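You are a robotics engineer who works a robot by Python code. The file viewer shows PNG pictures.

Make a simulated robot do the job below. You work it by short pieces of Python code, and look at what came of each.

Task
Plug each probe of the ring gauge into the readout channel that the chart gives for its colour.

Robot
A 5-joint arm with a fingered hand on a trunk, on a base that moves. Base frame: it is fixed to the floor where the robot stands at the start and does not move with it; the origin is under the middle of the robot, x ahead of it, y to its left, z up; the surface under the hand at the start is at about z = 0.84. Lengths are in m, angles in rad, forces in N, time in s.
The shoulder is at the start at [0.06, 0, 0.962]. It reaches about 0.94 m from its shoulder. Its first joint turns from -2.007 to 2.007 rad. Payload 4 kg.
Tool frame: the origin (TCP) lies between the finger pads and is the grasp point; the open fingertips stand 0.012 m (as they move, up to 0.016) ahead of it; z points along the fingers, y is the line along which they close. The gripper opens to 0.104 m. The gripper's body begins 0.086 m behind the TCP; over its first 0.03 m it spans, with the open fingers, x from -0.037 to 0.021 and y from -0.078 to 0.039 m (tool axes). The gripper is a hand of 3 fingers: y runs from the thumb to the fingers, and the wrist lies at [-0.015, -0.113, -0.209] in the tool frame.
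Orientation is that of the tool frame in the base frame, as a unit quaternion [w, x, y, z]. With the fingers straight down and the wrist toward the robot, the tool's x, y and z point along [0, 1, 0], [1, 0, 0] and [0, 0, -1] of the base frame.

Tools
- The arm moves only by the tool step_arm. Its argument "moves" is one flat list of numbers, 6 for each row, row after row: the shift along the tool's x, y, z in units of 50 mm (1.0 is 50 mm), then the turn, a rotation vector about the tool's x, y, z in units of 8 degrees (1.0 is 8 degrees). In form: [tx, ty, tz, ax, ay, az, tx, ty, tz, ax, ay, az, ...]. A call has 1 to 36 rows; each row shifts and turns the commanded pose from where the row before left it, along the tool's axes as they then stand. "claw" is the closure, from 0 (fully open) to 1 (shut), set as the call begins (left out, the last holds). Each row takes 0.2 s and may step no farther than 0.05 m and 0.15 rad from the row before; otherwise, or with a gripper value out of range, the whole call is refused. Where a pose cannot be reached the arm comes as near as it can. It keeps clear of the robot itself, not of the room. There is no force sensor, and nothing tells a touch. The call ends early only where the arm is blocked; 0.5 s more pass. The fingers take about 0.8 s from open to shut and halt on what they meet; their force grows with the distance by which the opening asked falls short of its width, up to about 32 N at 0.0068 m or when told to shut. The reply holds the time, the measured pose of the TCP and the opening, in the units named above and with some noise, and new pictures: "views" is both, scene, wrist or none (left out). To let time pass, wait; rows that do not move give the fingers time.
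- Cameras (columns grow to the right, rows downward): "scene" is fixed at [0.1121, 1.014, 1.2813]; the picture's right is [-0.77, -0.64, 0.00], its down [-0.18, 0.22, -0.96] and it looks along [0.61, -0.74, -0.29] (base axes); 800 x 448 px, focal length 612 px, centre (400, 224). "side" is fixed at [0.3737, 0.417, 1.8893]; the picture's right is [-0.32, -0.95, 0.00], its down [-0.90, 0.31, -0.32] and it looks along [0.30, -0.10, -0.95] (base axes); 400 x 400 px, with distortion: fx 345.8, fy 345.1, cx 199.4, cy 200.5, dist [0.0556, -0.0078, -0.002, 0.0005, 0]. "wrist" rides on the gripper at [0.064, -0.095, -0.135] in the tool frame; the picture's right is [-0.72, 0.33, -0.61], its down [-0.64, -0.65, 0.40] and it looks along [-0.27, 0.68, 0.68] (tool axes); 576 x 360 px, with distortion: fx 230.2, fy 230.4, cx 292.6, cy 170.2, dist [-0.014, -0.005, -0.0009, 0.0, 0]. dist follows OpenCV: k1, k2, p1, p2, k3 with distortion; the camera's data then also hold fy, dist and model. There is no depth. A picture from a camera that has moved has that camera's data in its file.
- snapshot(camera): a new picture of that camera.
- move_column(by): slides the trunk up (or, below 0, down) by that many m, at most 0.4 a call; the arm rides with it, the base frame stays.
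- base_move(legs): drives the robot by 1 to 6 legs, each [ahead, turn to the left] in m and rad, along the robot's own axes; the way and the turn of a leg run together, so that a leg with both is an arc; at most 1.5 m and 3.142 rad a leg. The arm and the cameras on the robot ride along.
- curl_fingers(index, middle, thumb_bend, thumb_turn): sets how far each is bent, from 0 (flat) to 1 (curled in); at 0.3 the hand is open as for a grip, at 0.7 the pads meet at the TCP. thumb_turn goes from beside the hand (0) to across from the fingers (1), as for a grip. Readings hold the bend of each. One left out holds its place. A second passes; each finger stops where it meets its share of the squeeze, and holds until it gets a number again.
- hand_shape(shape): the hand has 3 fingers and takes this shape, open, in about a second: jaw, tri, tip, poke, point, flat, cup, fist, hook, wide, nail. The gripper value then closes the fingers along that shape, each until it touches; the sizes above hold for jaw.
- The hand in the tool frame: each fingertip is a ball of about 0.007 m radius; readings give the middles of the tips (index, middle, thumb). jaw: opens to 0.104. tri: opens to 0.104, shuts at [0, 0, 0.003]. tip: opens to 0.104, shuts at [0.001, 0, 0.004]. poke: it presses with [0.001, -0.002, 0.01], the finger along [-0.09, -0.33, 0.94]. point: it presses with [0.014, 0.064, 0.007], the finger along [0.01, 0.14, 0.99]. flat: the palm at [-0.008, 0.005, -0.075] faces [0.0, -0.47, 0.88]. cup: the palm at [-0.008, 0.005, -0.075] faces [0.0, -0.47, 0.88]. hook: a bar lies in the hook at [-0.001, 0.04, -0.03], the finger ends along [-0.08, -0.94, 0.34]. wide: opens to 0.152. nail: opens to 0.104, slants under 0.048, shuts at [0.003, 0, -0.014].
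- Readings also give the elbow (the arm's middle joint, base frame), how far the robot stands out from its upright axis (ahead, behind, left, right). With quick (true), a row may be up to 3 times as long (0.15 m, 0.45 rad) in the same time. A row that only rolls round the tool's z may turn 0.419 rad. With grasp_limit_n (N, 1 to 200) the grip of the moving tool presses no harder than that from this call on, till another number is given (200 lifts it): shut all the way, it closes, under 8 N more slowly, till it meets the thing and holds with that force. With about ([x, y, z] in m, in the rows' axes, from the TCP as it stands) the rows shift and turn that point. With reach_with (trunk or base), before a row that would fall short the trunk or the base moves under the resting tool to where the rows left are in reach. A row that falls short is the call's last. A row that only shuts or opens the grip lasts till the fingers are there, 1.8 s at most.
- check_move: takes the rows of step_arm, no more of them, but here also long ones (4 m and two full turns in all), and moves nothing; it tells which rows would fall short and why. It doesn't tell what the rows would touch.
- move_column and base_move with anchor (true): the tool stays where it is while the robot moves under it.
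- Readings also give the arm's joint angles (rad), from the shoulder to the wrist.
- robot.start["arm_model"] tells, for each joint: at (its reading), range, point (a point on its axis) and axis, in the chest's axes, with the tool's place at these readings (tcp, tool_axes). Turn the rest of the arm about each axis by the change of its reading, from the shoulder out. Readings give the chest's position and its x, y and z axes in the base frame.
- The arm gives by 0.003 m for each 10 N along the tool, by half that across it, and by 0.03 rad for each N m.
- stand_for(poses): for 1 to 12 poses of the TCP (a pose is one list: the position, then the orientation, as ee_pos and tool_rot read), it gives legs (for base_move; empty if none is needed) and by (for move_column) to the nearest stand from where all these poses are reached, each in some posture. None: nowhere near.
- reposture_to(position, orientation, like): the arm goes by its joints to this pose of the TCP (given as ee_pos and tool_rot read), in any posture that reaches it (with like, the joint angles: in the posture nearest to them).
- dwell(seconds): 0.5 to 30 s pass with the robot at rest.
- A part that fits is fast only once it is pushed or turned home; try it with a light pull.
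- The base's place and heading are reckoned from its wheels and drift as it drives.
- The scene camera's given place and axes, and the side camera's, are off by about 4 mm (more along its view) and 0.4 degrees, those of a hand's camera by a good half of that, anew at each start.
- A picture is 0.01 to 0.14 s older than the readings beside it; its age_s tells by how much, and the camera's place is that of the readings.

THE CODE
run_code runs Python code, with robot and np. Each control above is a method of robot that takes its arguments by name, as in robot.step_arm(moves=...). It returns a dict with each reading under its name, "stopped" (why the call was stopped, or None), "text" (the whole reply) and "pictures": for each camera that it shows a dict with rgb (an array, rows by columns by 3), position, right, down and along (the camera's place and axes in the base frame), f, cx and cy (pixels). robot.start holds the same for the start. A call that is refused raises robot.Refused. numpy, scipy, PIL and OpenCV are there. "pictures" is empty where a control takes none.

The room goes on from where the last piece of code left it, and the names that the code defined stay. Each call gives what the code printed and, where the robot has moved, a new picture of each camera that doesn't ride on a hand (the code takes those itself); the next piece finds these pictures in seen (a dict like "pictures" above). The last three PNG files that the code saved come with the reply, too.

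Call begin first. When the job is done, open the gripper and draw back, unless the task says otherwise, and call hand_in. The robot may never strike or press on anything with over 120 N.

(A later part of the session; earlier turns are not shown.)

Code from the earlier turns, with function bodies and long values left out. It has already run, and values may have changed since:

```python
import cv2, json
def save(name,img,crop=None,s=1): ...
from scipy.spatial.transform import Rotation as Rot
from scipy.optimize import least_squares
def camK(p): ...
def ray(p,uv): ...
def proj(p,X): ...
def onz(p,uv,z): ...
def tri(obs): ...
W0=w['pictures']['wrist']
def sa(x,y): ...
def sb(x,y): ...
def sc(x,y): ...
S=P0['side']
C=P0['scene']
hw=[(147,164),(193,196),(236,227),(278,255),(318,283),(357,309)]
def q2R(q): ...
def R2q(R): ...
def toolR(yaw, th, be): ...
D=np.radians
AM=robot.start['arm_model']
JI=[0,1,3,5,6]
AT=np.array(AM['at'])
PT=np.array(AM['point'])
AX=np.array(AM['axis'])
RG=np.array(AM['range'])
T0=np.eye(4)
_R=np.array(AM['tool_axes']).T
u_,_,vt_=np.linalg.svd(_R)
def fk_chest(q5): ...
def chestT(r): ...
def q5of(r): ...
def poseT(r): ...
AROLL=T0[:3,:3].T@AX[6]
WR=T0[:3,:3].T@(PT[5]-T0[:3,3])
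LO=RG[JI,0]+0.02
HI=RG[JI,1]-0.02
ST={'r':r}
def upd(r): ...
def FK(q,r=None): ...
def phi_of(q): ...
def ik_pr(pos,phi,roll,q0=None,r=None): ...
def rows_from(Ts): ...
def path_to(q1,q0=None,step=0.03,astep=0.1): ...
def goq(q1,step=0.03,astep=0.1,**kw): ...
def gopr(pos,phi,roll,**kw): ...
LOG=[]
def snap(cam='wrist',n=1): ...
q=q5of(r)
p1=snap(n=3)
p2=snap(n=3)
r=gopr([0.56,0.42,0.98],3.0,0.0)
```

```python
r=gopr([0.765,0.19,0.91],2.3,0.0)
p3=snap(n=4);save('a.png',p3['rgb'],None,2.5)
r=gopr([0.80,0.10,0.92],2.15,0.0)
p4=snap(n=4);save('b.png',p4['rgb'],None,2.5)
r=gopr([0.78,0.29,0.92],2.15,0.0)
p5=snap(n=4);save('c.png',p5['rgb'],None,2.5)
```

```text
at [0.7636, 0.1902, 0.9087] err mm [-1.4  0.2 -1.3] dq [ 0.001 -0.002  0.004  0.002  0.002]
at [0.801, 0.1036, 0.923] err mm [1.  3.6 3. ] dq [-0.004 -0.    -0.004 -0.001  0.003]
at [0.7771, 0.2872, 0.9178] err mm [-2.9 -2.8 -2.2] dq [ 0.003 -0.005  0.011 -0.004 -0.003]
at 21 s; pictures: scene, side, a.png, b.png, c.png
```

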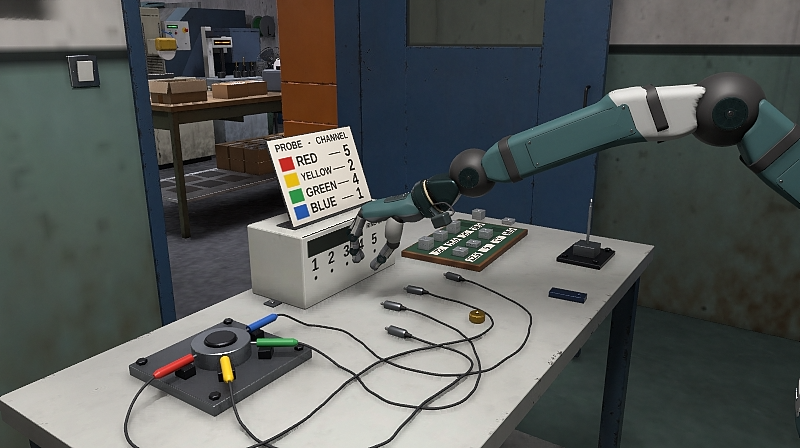

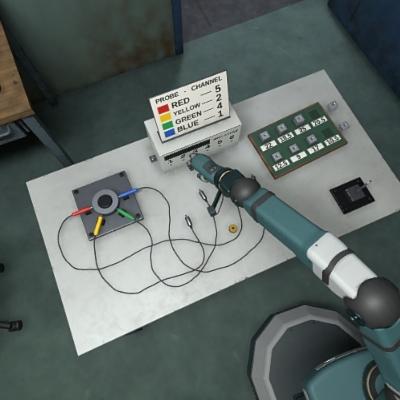

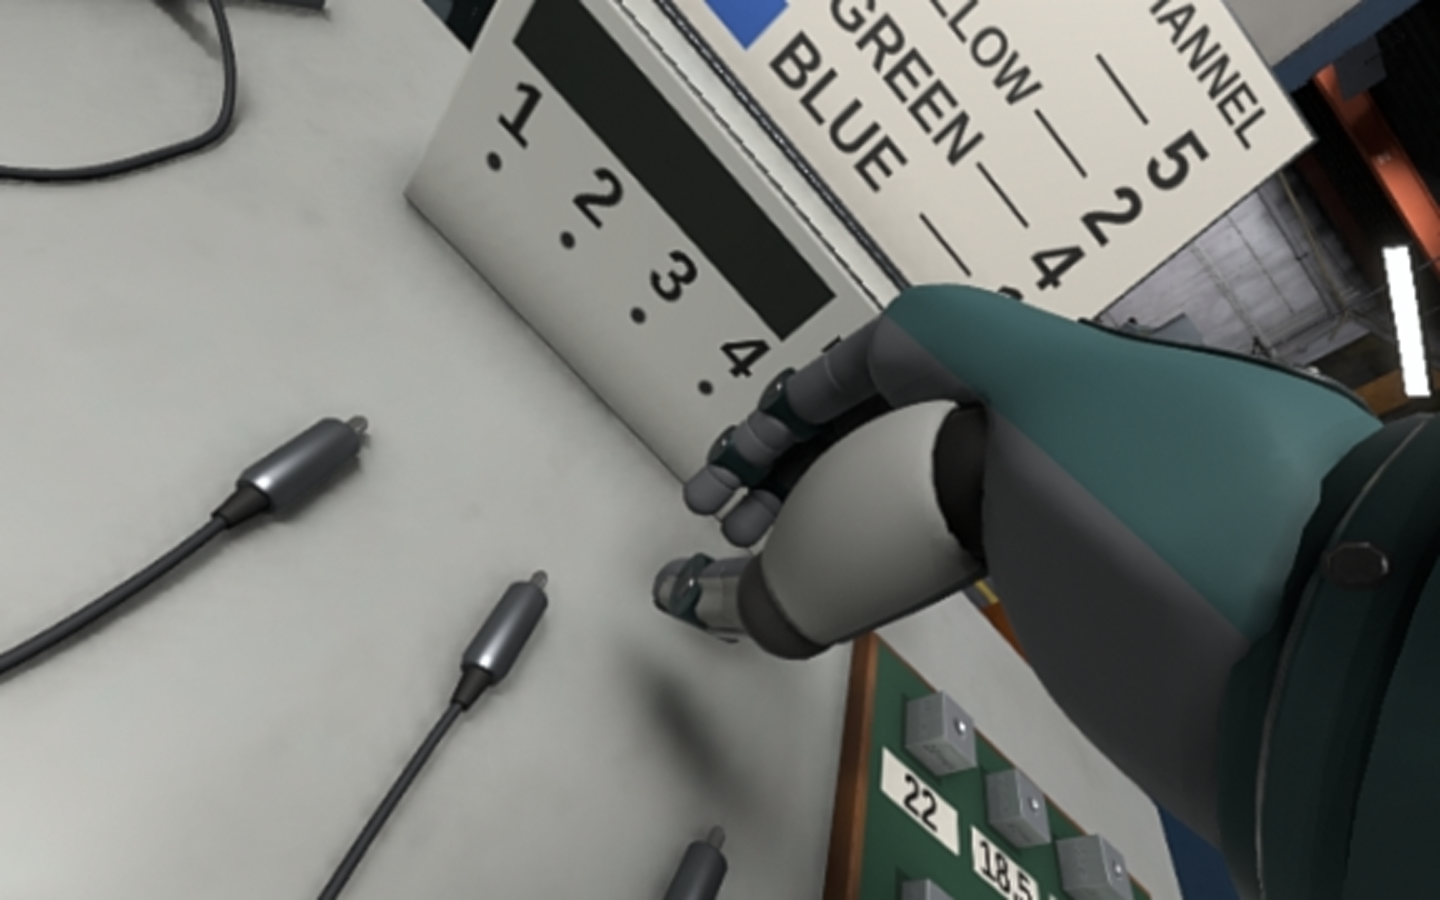

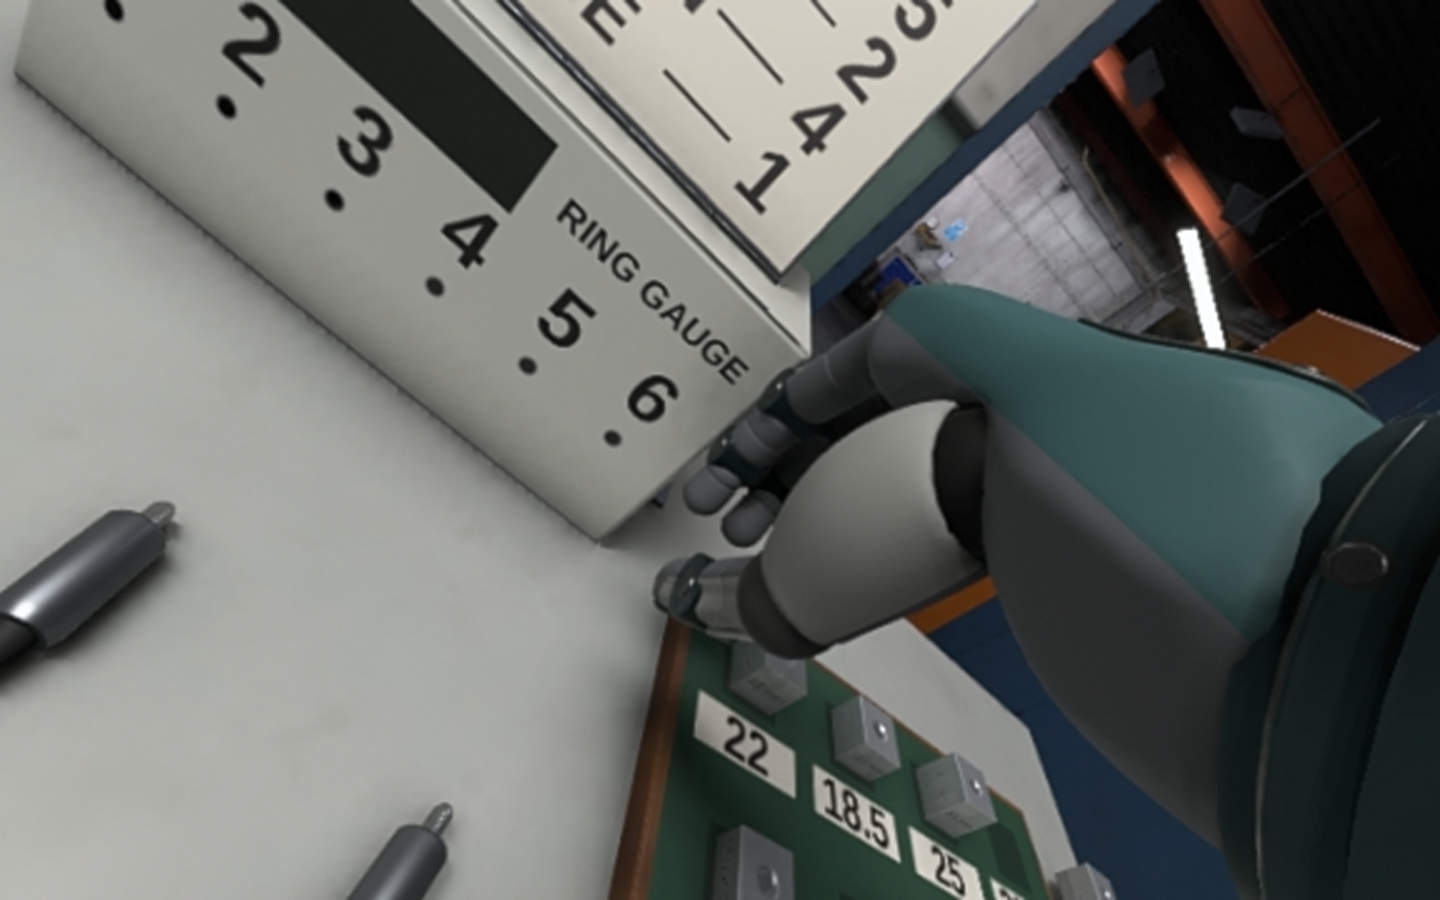

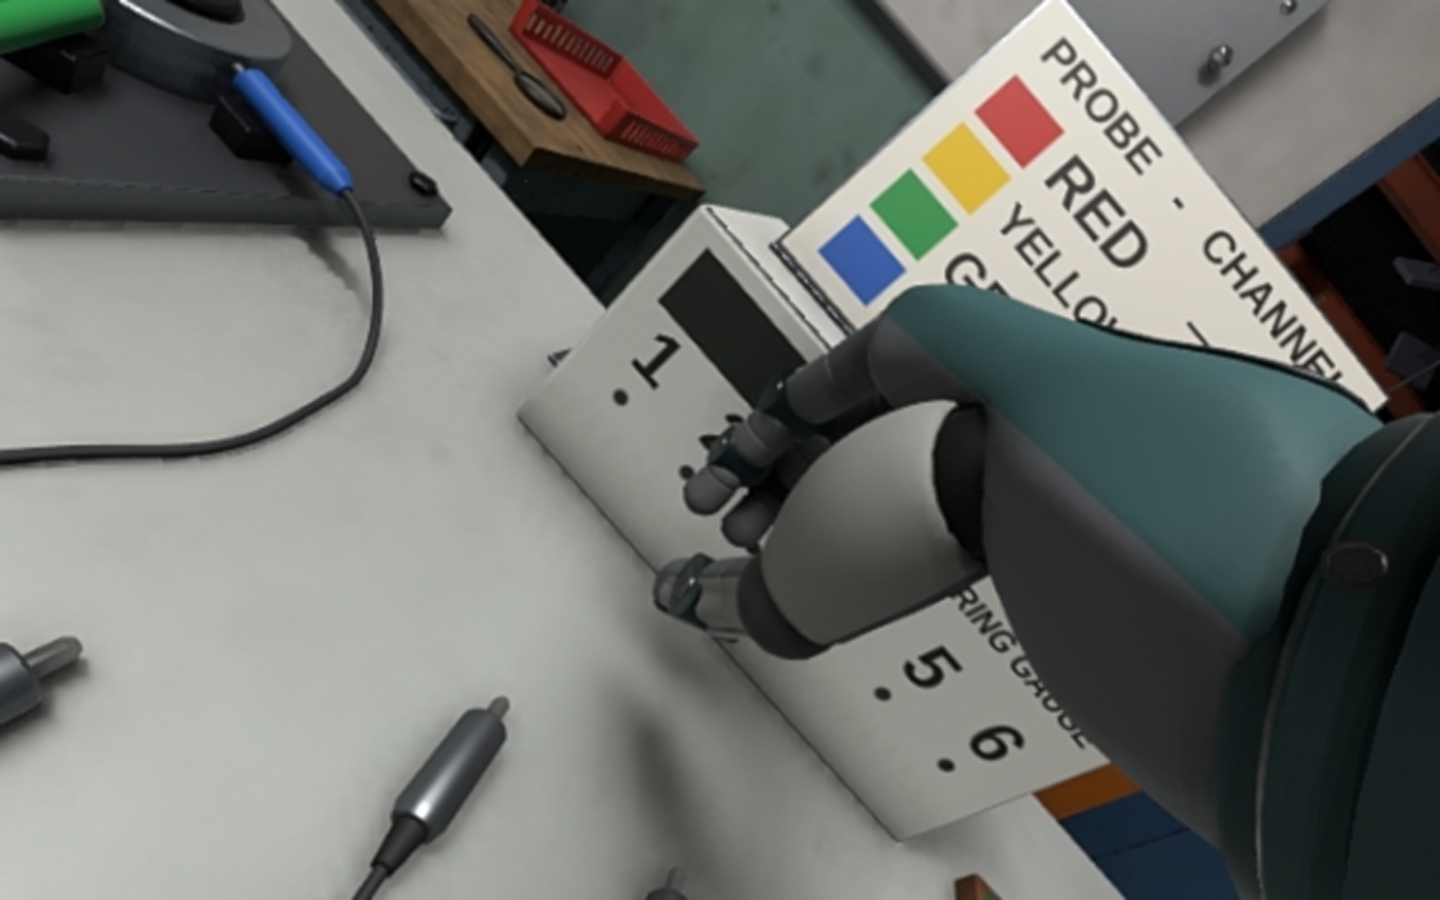

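```python
def gray(p):
    im=p.get('f32',p['rgb'].astype(np.float32)); return im.mean(2)
def blob(p,uv,rad=6,it=3):
    g=gray(p);u,v=uv
    for k in range(it):
        x0,y0=int(round(u)),int(round(v));R=int(rad)+2
        if x0-R<0 or y0-R<0 or x0+R>=g.shape[1] or y0+R>=g.shape[0]: return None
        sub=g[y0-R:y0+R+1,x0-R:x0+R+1];yy,xx=np.mgrid[y0-R:y0+R+1,x0-R:x0+R+1]
        d=np.hypot(xx-u,yy-v);bg=np.median(sub[(d>rad-1)&(d<rad+1)]);mn=sub[d<rad].min()
        wt=np.clip((bg-sub)/(bg-mn+1e-6)-0.15,0,0.6)*(d<rad)
        if wt.sum()<1e-6: return None
        u,v=(wt*xx).sum()/wt.sum(),(wt*yy).sum()/wt.sum()
    area=(np.clip((bg-sub)/(bg-mn+1e-6),0,1)*(d<rad)).sum()
    return np.array([u,v,area])
def s25(x,y): return ((x+.5)/2.5-.5,(y+.5)/2.5-.5)
OBS=[]
man={'W0':(W0,{i:sc(*hw[i]) for i in range(6)},3.5),
 'p1':(p1,{i:s25(*u) for i,u in enumerate([(418,142),(476,199),(531,253),(584,306),(634,356),(682,403)])},5),
 'p2':(p2,{0:s25(1039,162),1:s25(1066,232),2:s25(1092,299)},5),
 'p3':(p3,{i:s25(*u) for i,u in enumerate([(494,161),(568,240),(638,315),(706,387)])},6),
 'p4':(p4,{i+1:s25(*u) for i,u in enumerate([(226,106),(334,199),(435,286),(528,365),(613,438)])},7),
 'p5':(p5,{0:s25(621,397),4:s25(882,694),5:s25(946,765)},6)}
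for k,(p,d,rad) in man.items():
    for i,uv in d.items():
        b=blob(p,uv,rad); OBS.append((p,i,b[:2]))
        if k=='p4':
            X=np.array([0.85,0.23,0.891]); print(i,b)
H=[]
for i in range(6):
    X,res=tri([(p,uv) for p,j,uv in OBS if j==i]);H.append(X);print(i+1,X,np.array(res).tolist())
H=np.array(H)
def adj(p,x):
    # apply a mounting correction x (3 shift, 3 turn; camera axes)
    K,d,R,c=camK(p);q=dict(p)
    q['position']=c+R.T@x[:3];R2=Rot.from_rotvec(x[3:6]).as_matrix().T@R
    q['right'],q['down'],q['along']=R2;return q
def holes(y): return np.array([[y[0]+np.sin(y[3])*y[4]*i,y[1]-np.cos(y[3])*y[4]*i,y[2]] for i in range(6)])
def f(x):
    Hh=holes(x[6:]);res=[proj(adj(p,x[:6]),Hh[i])-uv for p,i,uv in OBS]
    return np.r_[np.ravel(res)/0.3,x[:3]/0.002,x[3:6]/0.004]
s=least_squares(f,np.r_[np.zeros(6),H[0],0.085,0.042],x_scale=1e-3);print(s.x, np.sqrt(np.mean((s.fun[:-6]*.3)**2)))
print(np.sqrt(np.diag(np.linalg.inv(s.jac.T@s.jac))))
XW=s.x[:6];YH=s.x[6:]
print('tipB',tri([(adj(p1,XW),s25(342,335)),(adj(p3,XW),s25(366,419)),(adj(p5,XW),s25(505,698))]))
print('rearB',tri([(adj(p1,XW),s25(262,391)),(adj(p3,XW),s25(220,518)),(adj(p5,XW),s25(383,868))]))
print('tipC',tri([(adj(p1,XW),s25(463,431)),(adj(p3,XW),s25(543,572)),(adj(p4,XW),s25(173,505))]))
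print('rearC',tri([(adj(p1,XW),s25(405,498)),(adj(p3,XW),s25(460,705))]))
print('tipD',tri([(adj(p1,XW),s25(575,585)),(adj(p3,XW),s25(720,828)),(adj(p4,XW),s25(448,803))]))
print('tipA',tri([(adj(p1,XW),s25(81,283)),(adj(p2,XW),s25(771,258)),(adj(p5,XW),s25(81,645))]))
save('a.png',p3['rgb'],(70,150,240,300),8)
save('b.png',p4['rgb'],(0,20,260,280),5)
```

```text
1 [90.0771 42.3029 47.6652]
2 [133.271   79.5846  42.5357]
3 [173.519  114.1468  40.751 ]
4 [210.5927 145.8246  35.5782]
5 [244.6168 174.8383  30.9723]
1 [0.8352 0.3514 0.8919] [[0.8, 1.0], [-0.0, 0.3], [0.6, -1.2], [-1.4, -0.2], [0.9, -0.6]]
2 [0.8386 0.3096 0.8921] [[0.6, 1.0], [-0.1, 0.4], [0.7, -1.0], [-1.1, -0.1], [1.1, -1.0]]
3 [0.8418 0.2678 0.8922] [[0.4, 0.9], [-0.2, 0.4], [0.8, -1.0], [-0.9, 0.0], [0.9, -0.9]]
4 [0.8463 0.2266 0.8917] [[0.4, 0.6], [-0.2, -0.0], [-0.9, -0.3], [1.0, -1.0]]
5 [0.851  0.1853 0.8899] [[0.3, 0.5], [-0.4, -0.1], [0.2, -0.4], [0.1, -0.5]]
6 [0.8548 0.1434 0.8897] [[0.3, 0.4], [-0.4, -0.1], [0.1, -0.4], [0.1, -0.4]]
[-0.0047 -0.0018 -0.0002 -0.0025  0.0038 -0.0062  0.834   0.3541  0.8888  0.0898  0.0417] 0.46107016134565526
[0.0011 0.0008 0.0007 0.0017 0.001  0.0008 0.0009 0.001  0.0008 0.0019 0.0001]
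tipB (array([0.7454, 0.2918, 0.8446]), [array([ 0.3, -0.8]), array([-1.1,  1.1]), array([0.4, 0.1])])
rearB (array([0.6964, 0.2825, 0.8472]), [array([-0.2, -0. ]), array([-0.4,  0.7]), array([ 0.8, -0.9])])
tipC (array([0.7554, 0.216 , 0.8464]), [array([-0.1, -0.5]), array([-0.3,  1.1]), array([ 0.6, -0.4])])
rearC (array([0.7086, 0.2052, 0.8454]), [array([ 0.1, -0.1]), array([-0.2,  0.2])])
tipD (array([0.739 , 0.1129, 0.8473]), [array([-0.3, -0.8]), array([-0.4,  0.6]), array([1.3, 1. ])])
tipA (array([0.6767, 0.3585, 0.8435]), [array([0.7, 0.2]), array([ 0.4, -0.7]), array([-2.6,  1.9])])
at 21 s; pictures: a.png, b.png
```

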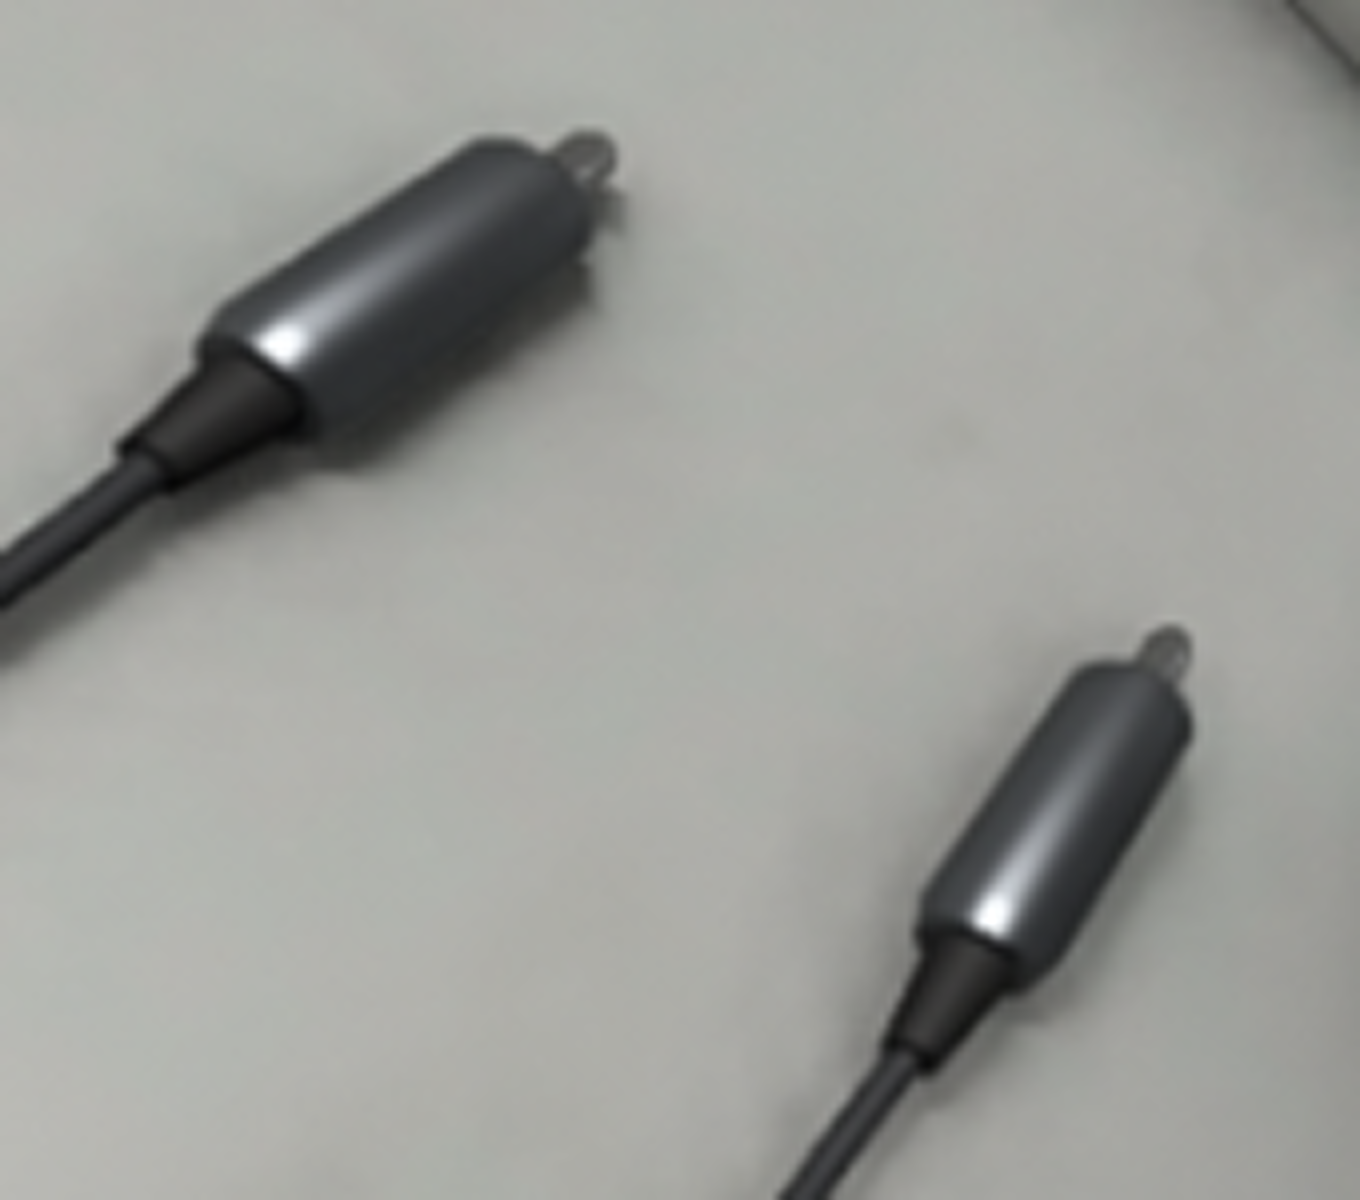

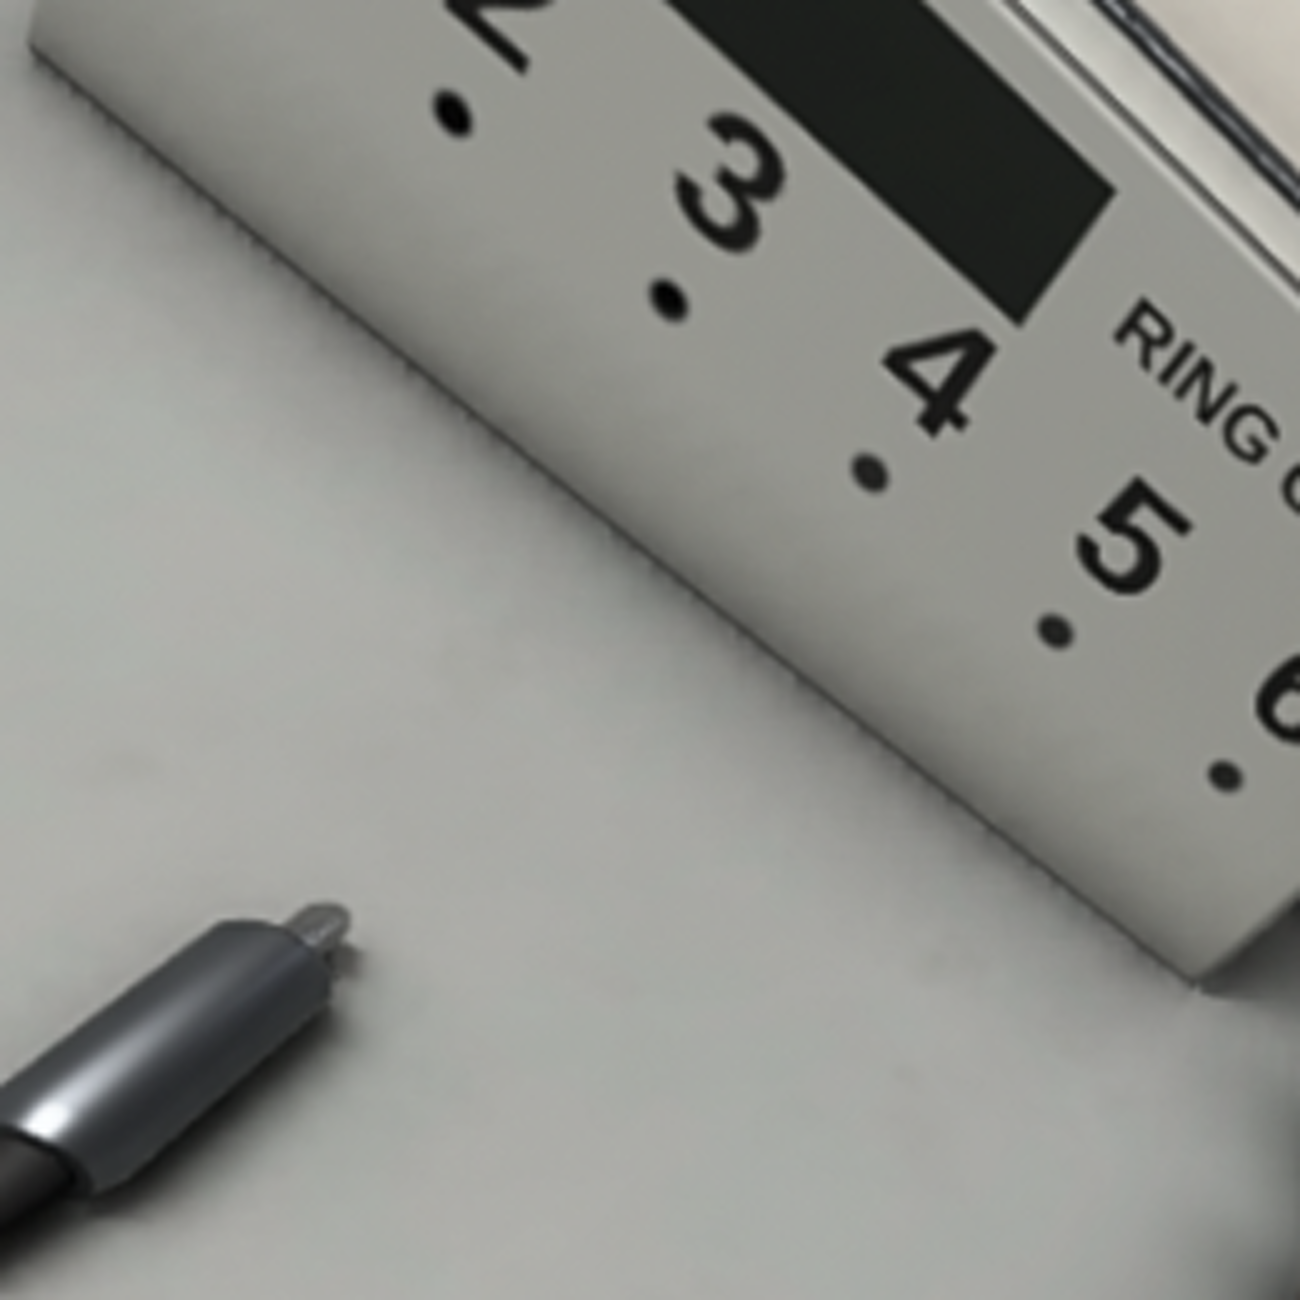

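```python
rs=[robot.dwell(seconds=0.5) for i in range(6)]
for x in rs: print(x['ee_pos'],x['tool_rot'],x['joint angles'],x['fingertips'][0],x['robot x, y, heading'],x['chest position'])
for i in range(3):
    x=robot.snapshot(camera='wrist')['pictures']['wrist'];print(x['position'],x['along'],blob(x,s25(621,397)))
upd(rs[-1])
r=gopr([0.62,0.25,1.12],2.3,0.0)
r=gopr([0.42,0.45,1.15],2.3,0.0)
p=snap();save('a.png',p['rgb'],None,2.5)
r=gopr([0.22,0.52,1.15],2.3,0.0)
p=snap();save('b.png',p['rgb'],None,2.5);pl=p
r=gopr([0.22,0.45,1.10],2.9,0.0)
p=snap();save('c.png',p['rgb'],None,2.5);pl2=p
```

```text
[0.7769, 0.2876, 0.9179] [0.098, 0.559, 0.811, 0.141] [-0.361, 0.742, 0.0, 1.246, 0.0, 0.164, -0.002] [0.0056, 0.0151, 0.0041] [-0.0016, 0.0011, -0.001] [0.0003, -0.0005, 0.9616]
[0.777, 0.2877, 0.9177] [0.098, 0.559, 0.811, 0.141] [-0.361, 0.742, 0.0, 1.244, 0.0, 0.164, -0.002] [0.0056, 0.0151, 0.0041] [-0.0016, 0.0011, -0.001] [0.0004, -0.0006, 0.9616]
[0.777, 0.2877, 0.9178] [0.098, 0.559, 0.811, 0.141] [-0.361, 0.742, 0.0, 1.244, 0.0, 0.164, -0.002] [0.0056, 0.0151, 0.0041] [-0.0016, 0.0011, -0.001] [0.0004, -0.0006, 0.9616]
[0.777, 0.2877, 0.9178] [0.098, 0.559, 0.811, 0.141] [-0.361, 0.742, 0.0, 1.244, 0.0, 0.164, -0.002] [0.0056, 0.0151, 0.0041] [-0.0016, 0.0011, -0.001] [0.0004, -0.0006, 0.9616]
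[0.777, 0.2877, 0.9178] [0.098, 0.559, 0.811, 0.141] [-0.361, 0.742, 0.0, 1.244, 0.0, 0.164, -0.002] [0.0056, 0.0151, 0.0041] [-0.0016, 0.0011, -0.001] [0.0004, -0.0006, 0.9616]
[0.777, 0.2877, 0.9178] [0.098, 0.559, 0.811, 0.141] [-0.361, 0.742, 0.0, 1.244, 0.0, 0.164, -0.002] [0.0056, 0.0151, 0.0041] [-0.0016, 0.0011, -0.001] [0.0004, -0.0006, 0.9616]
[0.6311 0.299  1.0129] [ 0.9111  0.0599 -0.4078] [248.0084 158.9217  27.7122]
[0.6311 0.299  1.0129] [ 0.9111  0.0599 -0.4078] [248.0133 158.9217  27.9658]
[0.6311 0.299  1.0129] [ 0.9111  0.0599 -0.4078] [248.0184 158.9211  27.8663]
at [0.6208, 0.2527, 1.1221] err mm [0.8 2.7 2.1] dq [-0.004  0.004 -0.01   0.006  0.002]
at [0.4207, 0.4548, 1.148] err mm [ 0.7  4.8 -2. ] dq [-0.002  0.01  -0.007  0.001  0.005]
at [0.221, 0.5201, 1.151] err mm [1.  0.1 1. ] dq [ 0.001 -0.002  0.002 -0.    -0.007]
at [0.2196, 0.4485, 1.099] err mm [-0.4 -1.5 -1. ] dq [ 0.001 -0.008  0.016 -0.011  0.005]
at 34 s; pictures: scene, side, a.png, b.png, c.png
```

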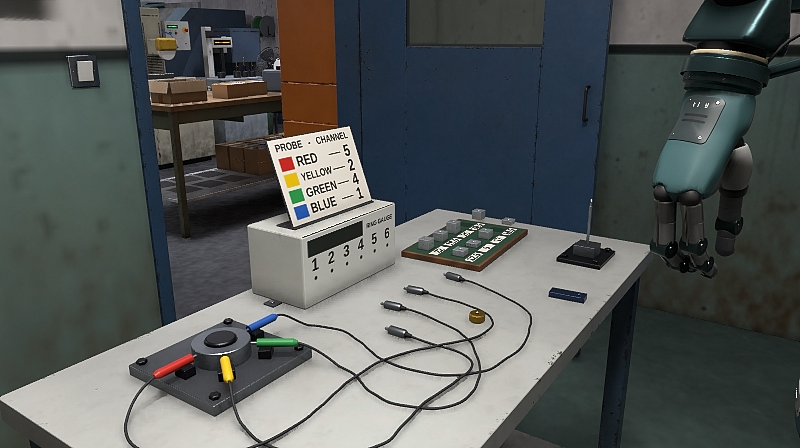

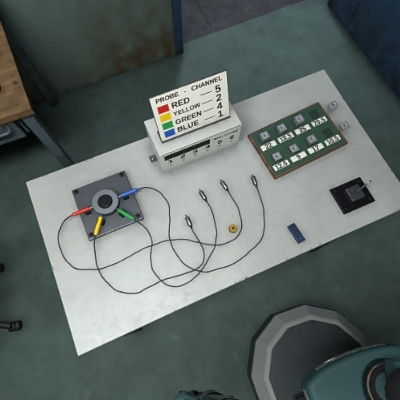

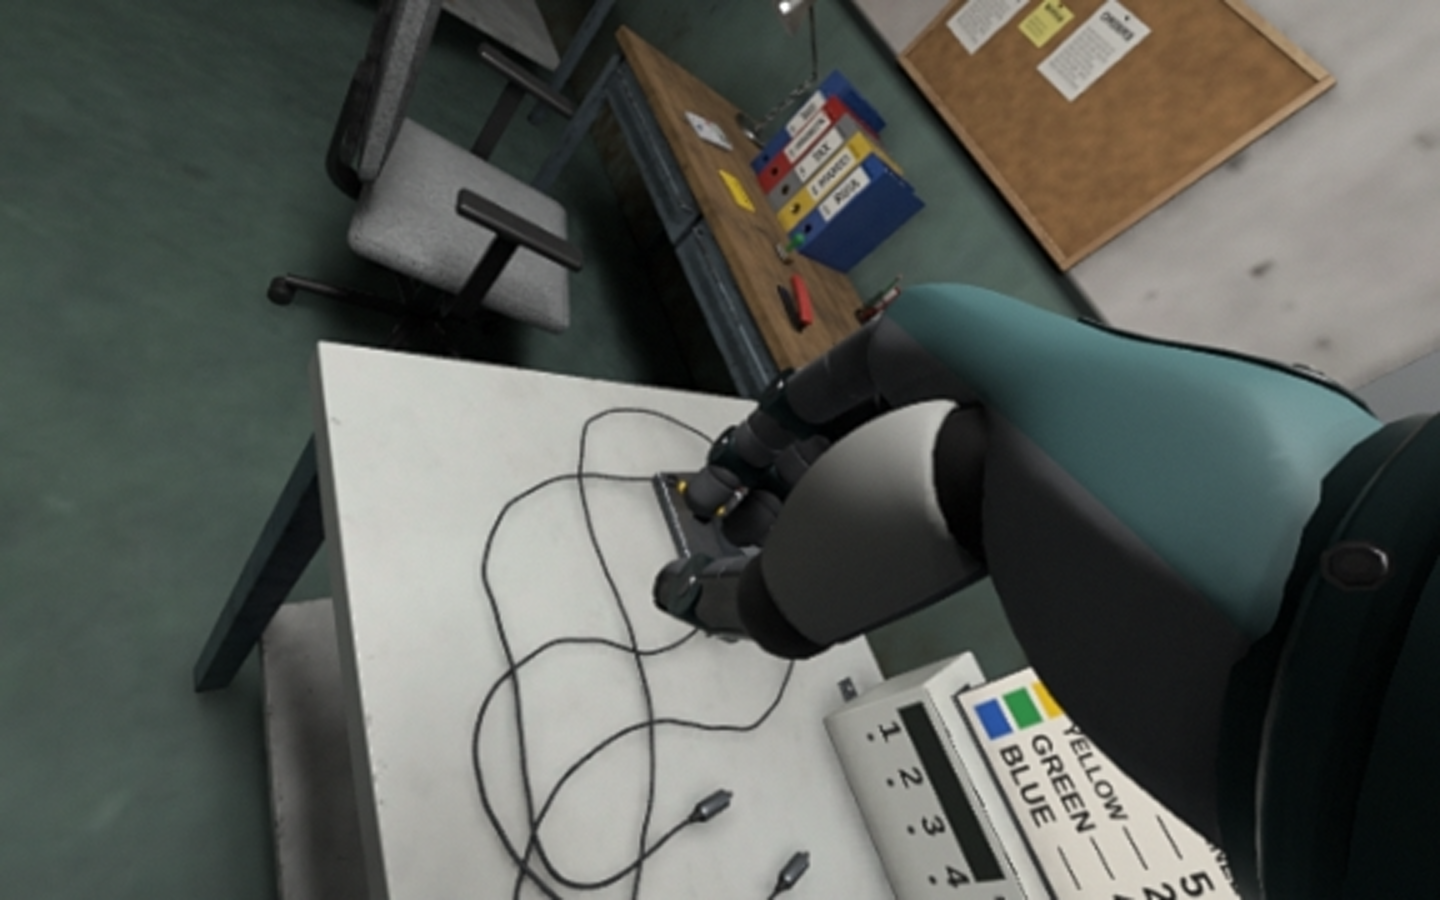

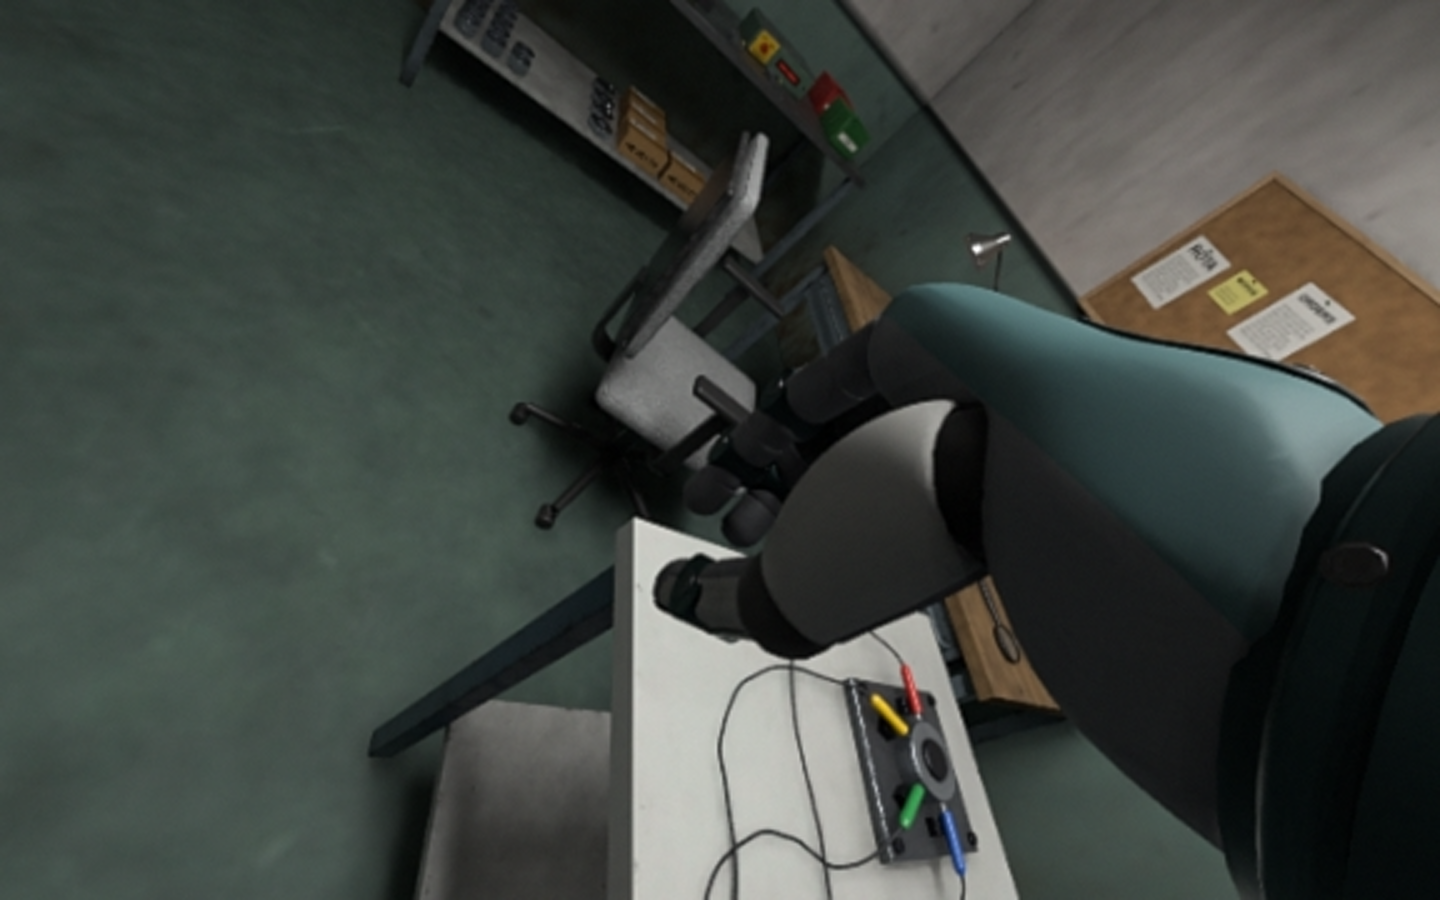

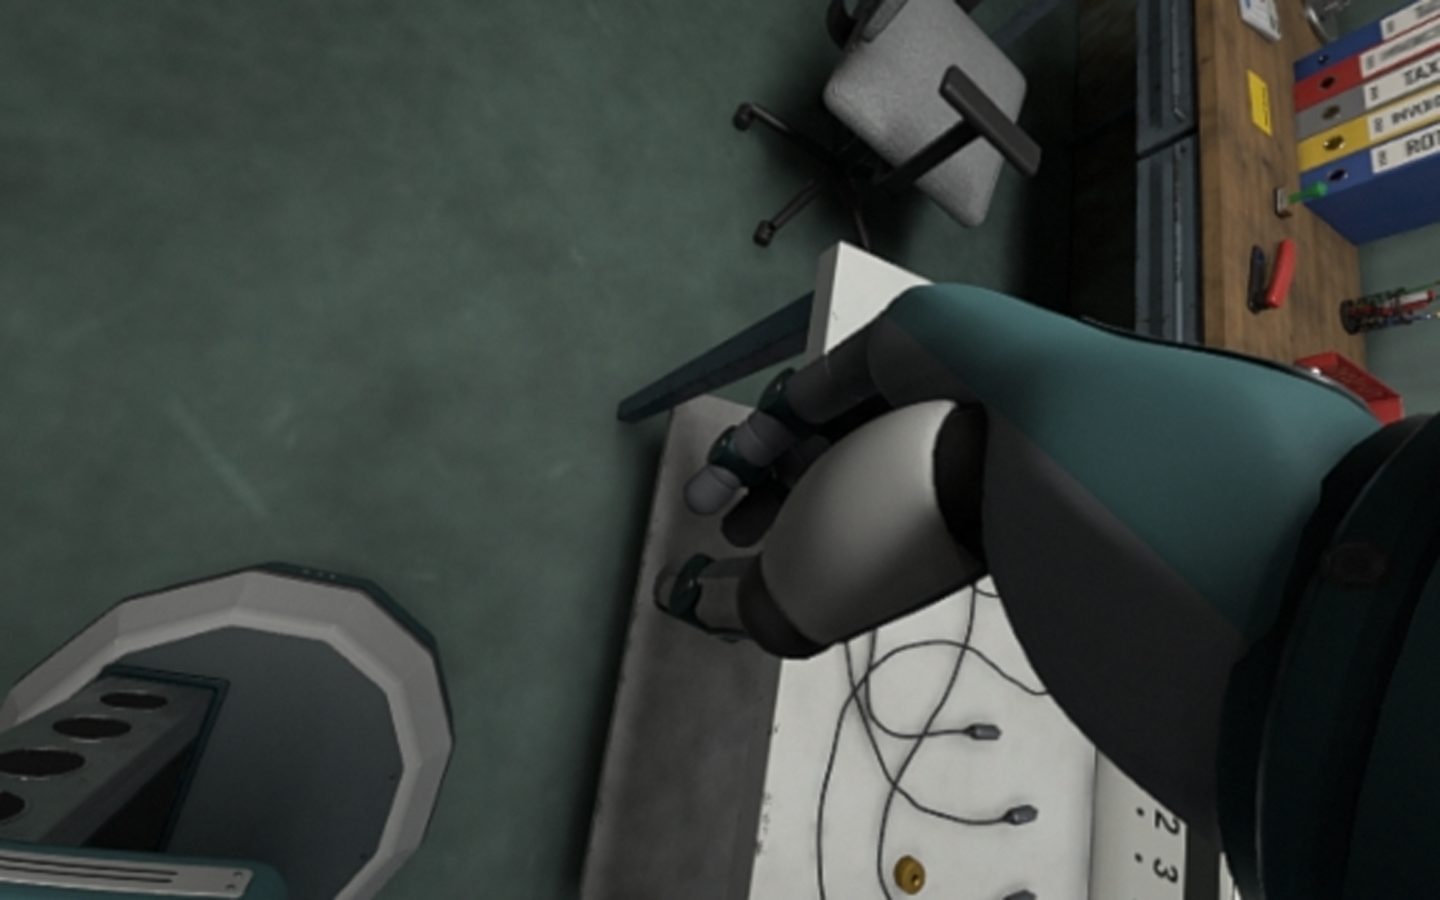

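```python
print('leg',tri([(pl,s25(369,755)),(pl2,s25(618,417))]),onz(pl,s25(369,755),0),onz(pl2,s25(618,417),0))
print('shelf',tri([(pl,s25(449,725)),(pl2,s25(673,407))]))
print('corner',tri([(pl,s25(635,518)),(pl2,s25(841,241))]))
print('chair',onz(pl2,s25(765,240),0),onz(pl2,s25(742,125),0))
print('shelf edge',[onz(pl2,s25(*u),0.25) for u in [(673,407),(583,890)]])
def chest_at(x,y,h,z=0.9616):
    return {'chest axes':[[np.cos(h),np.sin(h),0],[-np.sin(h),np.cos(h),0],[0,0,1]],'chest position':[x,y,z]}
def ik_axis(pt,at,X,n,q0=None,r=None):
    # point pt (tool) to X, axis at (tool) along n
    q0=q5of(ST['r']) if q0 is None else q0
    def f(q):
        T=FK(q,r);return np.r_[(T[:3,:3]@pt+T[:3,3]-X)*10,T[:3,:3]@at-n]
    s=least_squares(f,np.clip(q0,LO+1e-6,HI-1e-6),bounds=(LO,HI),xtol=1e-12,ftol=1e-12)
    return s.x,np.abs(s.fun).max()
def az(a): return np.array([np.cos(a),np.sin(a),0.])
PIN=np.array([0.0007,0,0.003])
def aL(th): return np.array([np.cos(th),0,np.sin(th)])
Hh=holes(YH);NN=az(YH[3])
PL={'A':([.652,.358,.846],2,1),'B':([.721,.287,.846],11,3),'C':([.731,.210,.846],13,4),'D':([.714,.113,.846],0,0)}
for st in [(0.10,0.62,-0.6),(0.10,0.68,-0.6),(0.10,0.74,-0.7),(0.10,0.82,-0.7),(0.12,0.9,-0.8)]:
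  for th in [40]:
    ch=chest_at(*st,z=1.0);out=[]
    for k,(X,yw,h) in PL.items():
        q,e=ik_axis(PIN,aL(D(th)),np.array(X),az(D(yw)),np.array([0,.7,1,.5,-1.]),ch)
        q2,e2=ik_axis(PIN,aL(D(th)),Hh[h]-0.015*NN,NN,np.array([0,.7,1,.5,-1.]),ch)
        b=-np.degrees(np.arcsin(FK(q,ch)[2,1]));b2=-np.degrees(np.arcsin(FK(q2,ch)[2,1]))
        out.append(f'{k}: b{b:.0f} el{q[2]:.2f} e{e:.3f}| b{b2:.0f} el{q2[2]:.2f} e{e2:.3f}')
    print(st,th,*out,sep='\n   ')
print(q,q2)
```

```text
leg (array([ 0.4343,  0.7256, -0.1021]), [array([ 0.1, -0.6]), array([-0. ,  0.5])]) [0.4116 0.7007 0.    ] [ 0.4122  0.7067 -0.    ]
shelf (array([0.4705, 0.7185, 0.1963]), [array([-0. , -0.4]), array([0. , 0.3])])
corner (array([0.409 , 0.7823, 0.8082]), [array([ 0. , -0.2]), array([-0. ,  0.2])])
chair [0.6492 1.2848 0.    ] [0.5034 1.566  0.    ]
shelf edge [array([0.4538, 0.7059, 0.25  ]), array([ 0.5244, -0.1034,  0.25  ])]
(0.1, 0.62, -0.6)
   40
   A: b24 el2.13 e0.000| b24 el1.39 e0.000
   B: b12 el1.84 e0.000| b19 el1.18 e0.000
   C: b1 el1.72 e0.000| b16 el1.05 e0.000
   D: b10 el1.45 e0.000| b26 el1.47 e0.000
(0.1, 0.68, -0.6)
   40
   A: b19 el2.05 e0.000| b20 el1.27 e0.000
   B: b5 el1.76 e0.000| b15 el1.02 e0.000
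   C: b-8 el1.63 e0.000| b-74 el0.54 e0.000
   D: b6 el1.27 e0.000| b23 el1.37 e0.000
(0.1, 0.74, -0.7)
   40
   A: b14 el1.95 e0.000| b17 el1.13 e0.000
   B: b-1 el1.66 e0.000| b11 el0.79 e0.000
   C: b-17 el1.52 e0.000| b-81 el0.21 e0.032
   D: b1 el1.06 e0.000| b19 el1.25 e0.000
(0.1, 0.82, -0.7)
   40
   A: b7 el1.81 e0.000| b11 el0.87 e0.000
   B: b-12 el1.52 e0.000| b-87 el0.21 e0.051
   C: b-48 el1.32 e0.006| b-77 el0.21 e0.105
   D: b-83 el0.21 e0.027| b14 el1.04 e0.000
(0.12, 0.9, -0.8)
   40
   A: b-2 el1.71 e0.000| b4 el0.64 e0.000
   B: b-38 el1.43 e0.000| b-70 el0.21 e0.101
   C: b-48 el1.06 e0.077| b-45 el0.21 e0.138
   D: b-35 el0.21 e0.054| b7 el0.89 e0.000
[ 0.169   1.6     0.2147 -0.0977  0.5695] [-0.0973  1.0346  0.8881  0.399   1.0596]
at 34 s; pictures: none, as the robot has not moved
```

```python
r=upd(robot.hand_shape(shape='tip'))
r=upd(robot.step_arm(moves=[0]*6,claw=0.865))
print(r['fingertips'],r['gripper_width'])
def draw_axes(p,T,img,crop,s):
    def P(x):
        u=proj(p,T[:3,:3]@np.array(x)+T[:3,3]);return (int((u[0]-crop[0]+.5)*s),int((u[1]-crop[1]+.5)*s))
    return P
ims=[]
for roll in [0.0,1.45]:
    r=gopr([0.33,0.50,1.13],2.9,roll)
    p=snap('scene',2);T=poseT(r);u=proj(p,T[:3,3]);crop=(int(u[0])-80,int(u[1])-120,int(u[0])+80,int(u[1])+40)
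    im=cv2.resize(p['rgb'][crop[1]:crop[3],crop[0]:crop[2]],None,fx=5,fy=5,interpolation=cv2.INTER_CUBIC)
    im=(255*(im/255.)**0.6).astype(np.uint8)
    P=draw_axes(p,T,im,crop,5)
    for k,c in enumerate([(255,0,0),(0,255,0),(0,0,255)]):
        e=np.zeros(3);e[k]=0.03 if k<2 else -0.03;cv2.line(im,P([0,0,0]),P(e),c,1)
    for t in r['fingertips']: cv2.circle(im,P(t),4,(255,255,0),-1)
    ims.append(im); print(T[:3,:3].T@(p['position']-T[:3,3]))
save('a.png',np.hstack(ims))
pw=snap(n=3);save('b.png',pw['rgb'],(220,130,380,290),6)
print([proj(pw,T[:3,:3]@np.array(t)+T[:3,3]) for t in r['fingertips']],[proj(adj(pw,XW),T[:3,:3]@np.array(t)+T[:3,3]) for t in r['fingertips']])
```

```text
[[-0.0006, 0.0126, 0.004], [-0.0088, -0.004, -0.0469], [-0.0001, -0.0147, 0.0023]] 0.0109
at [0.3277, 0.5015, 1.1313] err mm [-2.3  1.5  1.3] dq [-0.004  0.003 -0.01   0.009  0.002]
[ 0.4409  0.2516 -0.272 ]
at [0.3332, 0.5003, 1.1275] err mm [ 3.2  0.3 -2.5] dq [ 0.005 -0.002  0.011 -0.013 -0.003]
[ 0.3981 -0.3756  0.1922]
[array([287.0443, 204.0897]), array([336.0234, 208.6971]), array([274.4996, 232.3294])] [array([291.8043, 205.6438]), array([342.4094, 211.1748]), array([279.8078, 234.0166])]
at 43 s; pictures: scene, side, a.png, b.png
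```

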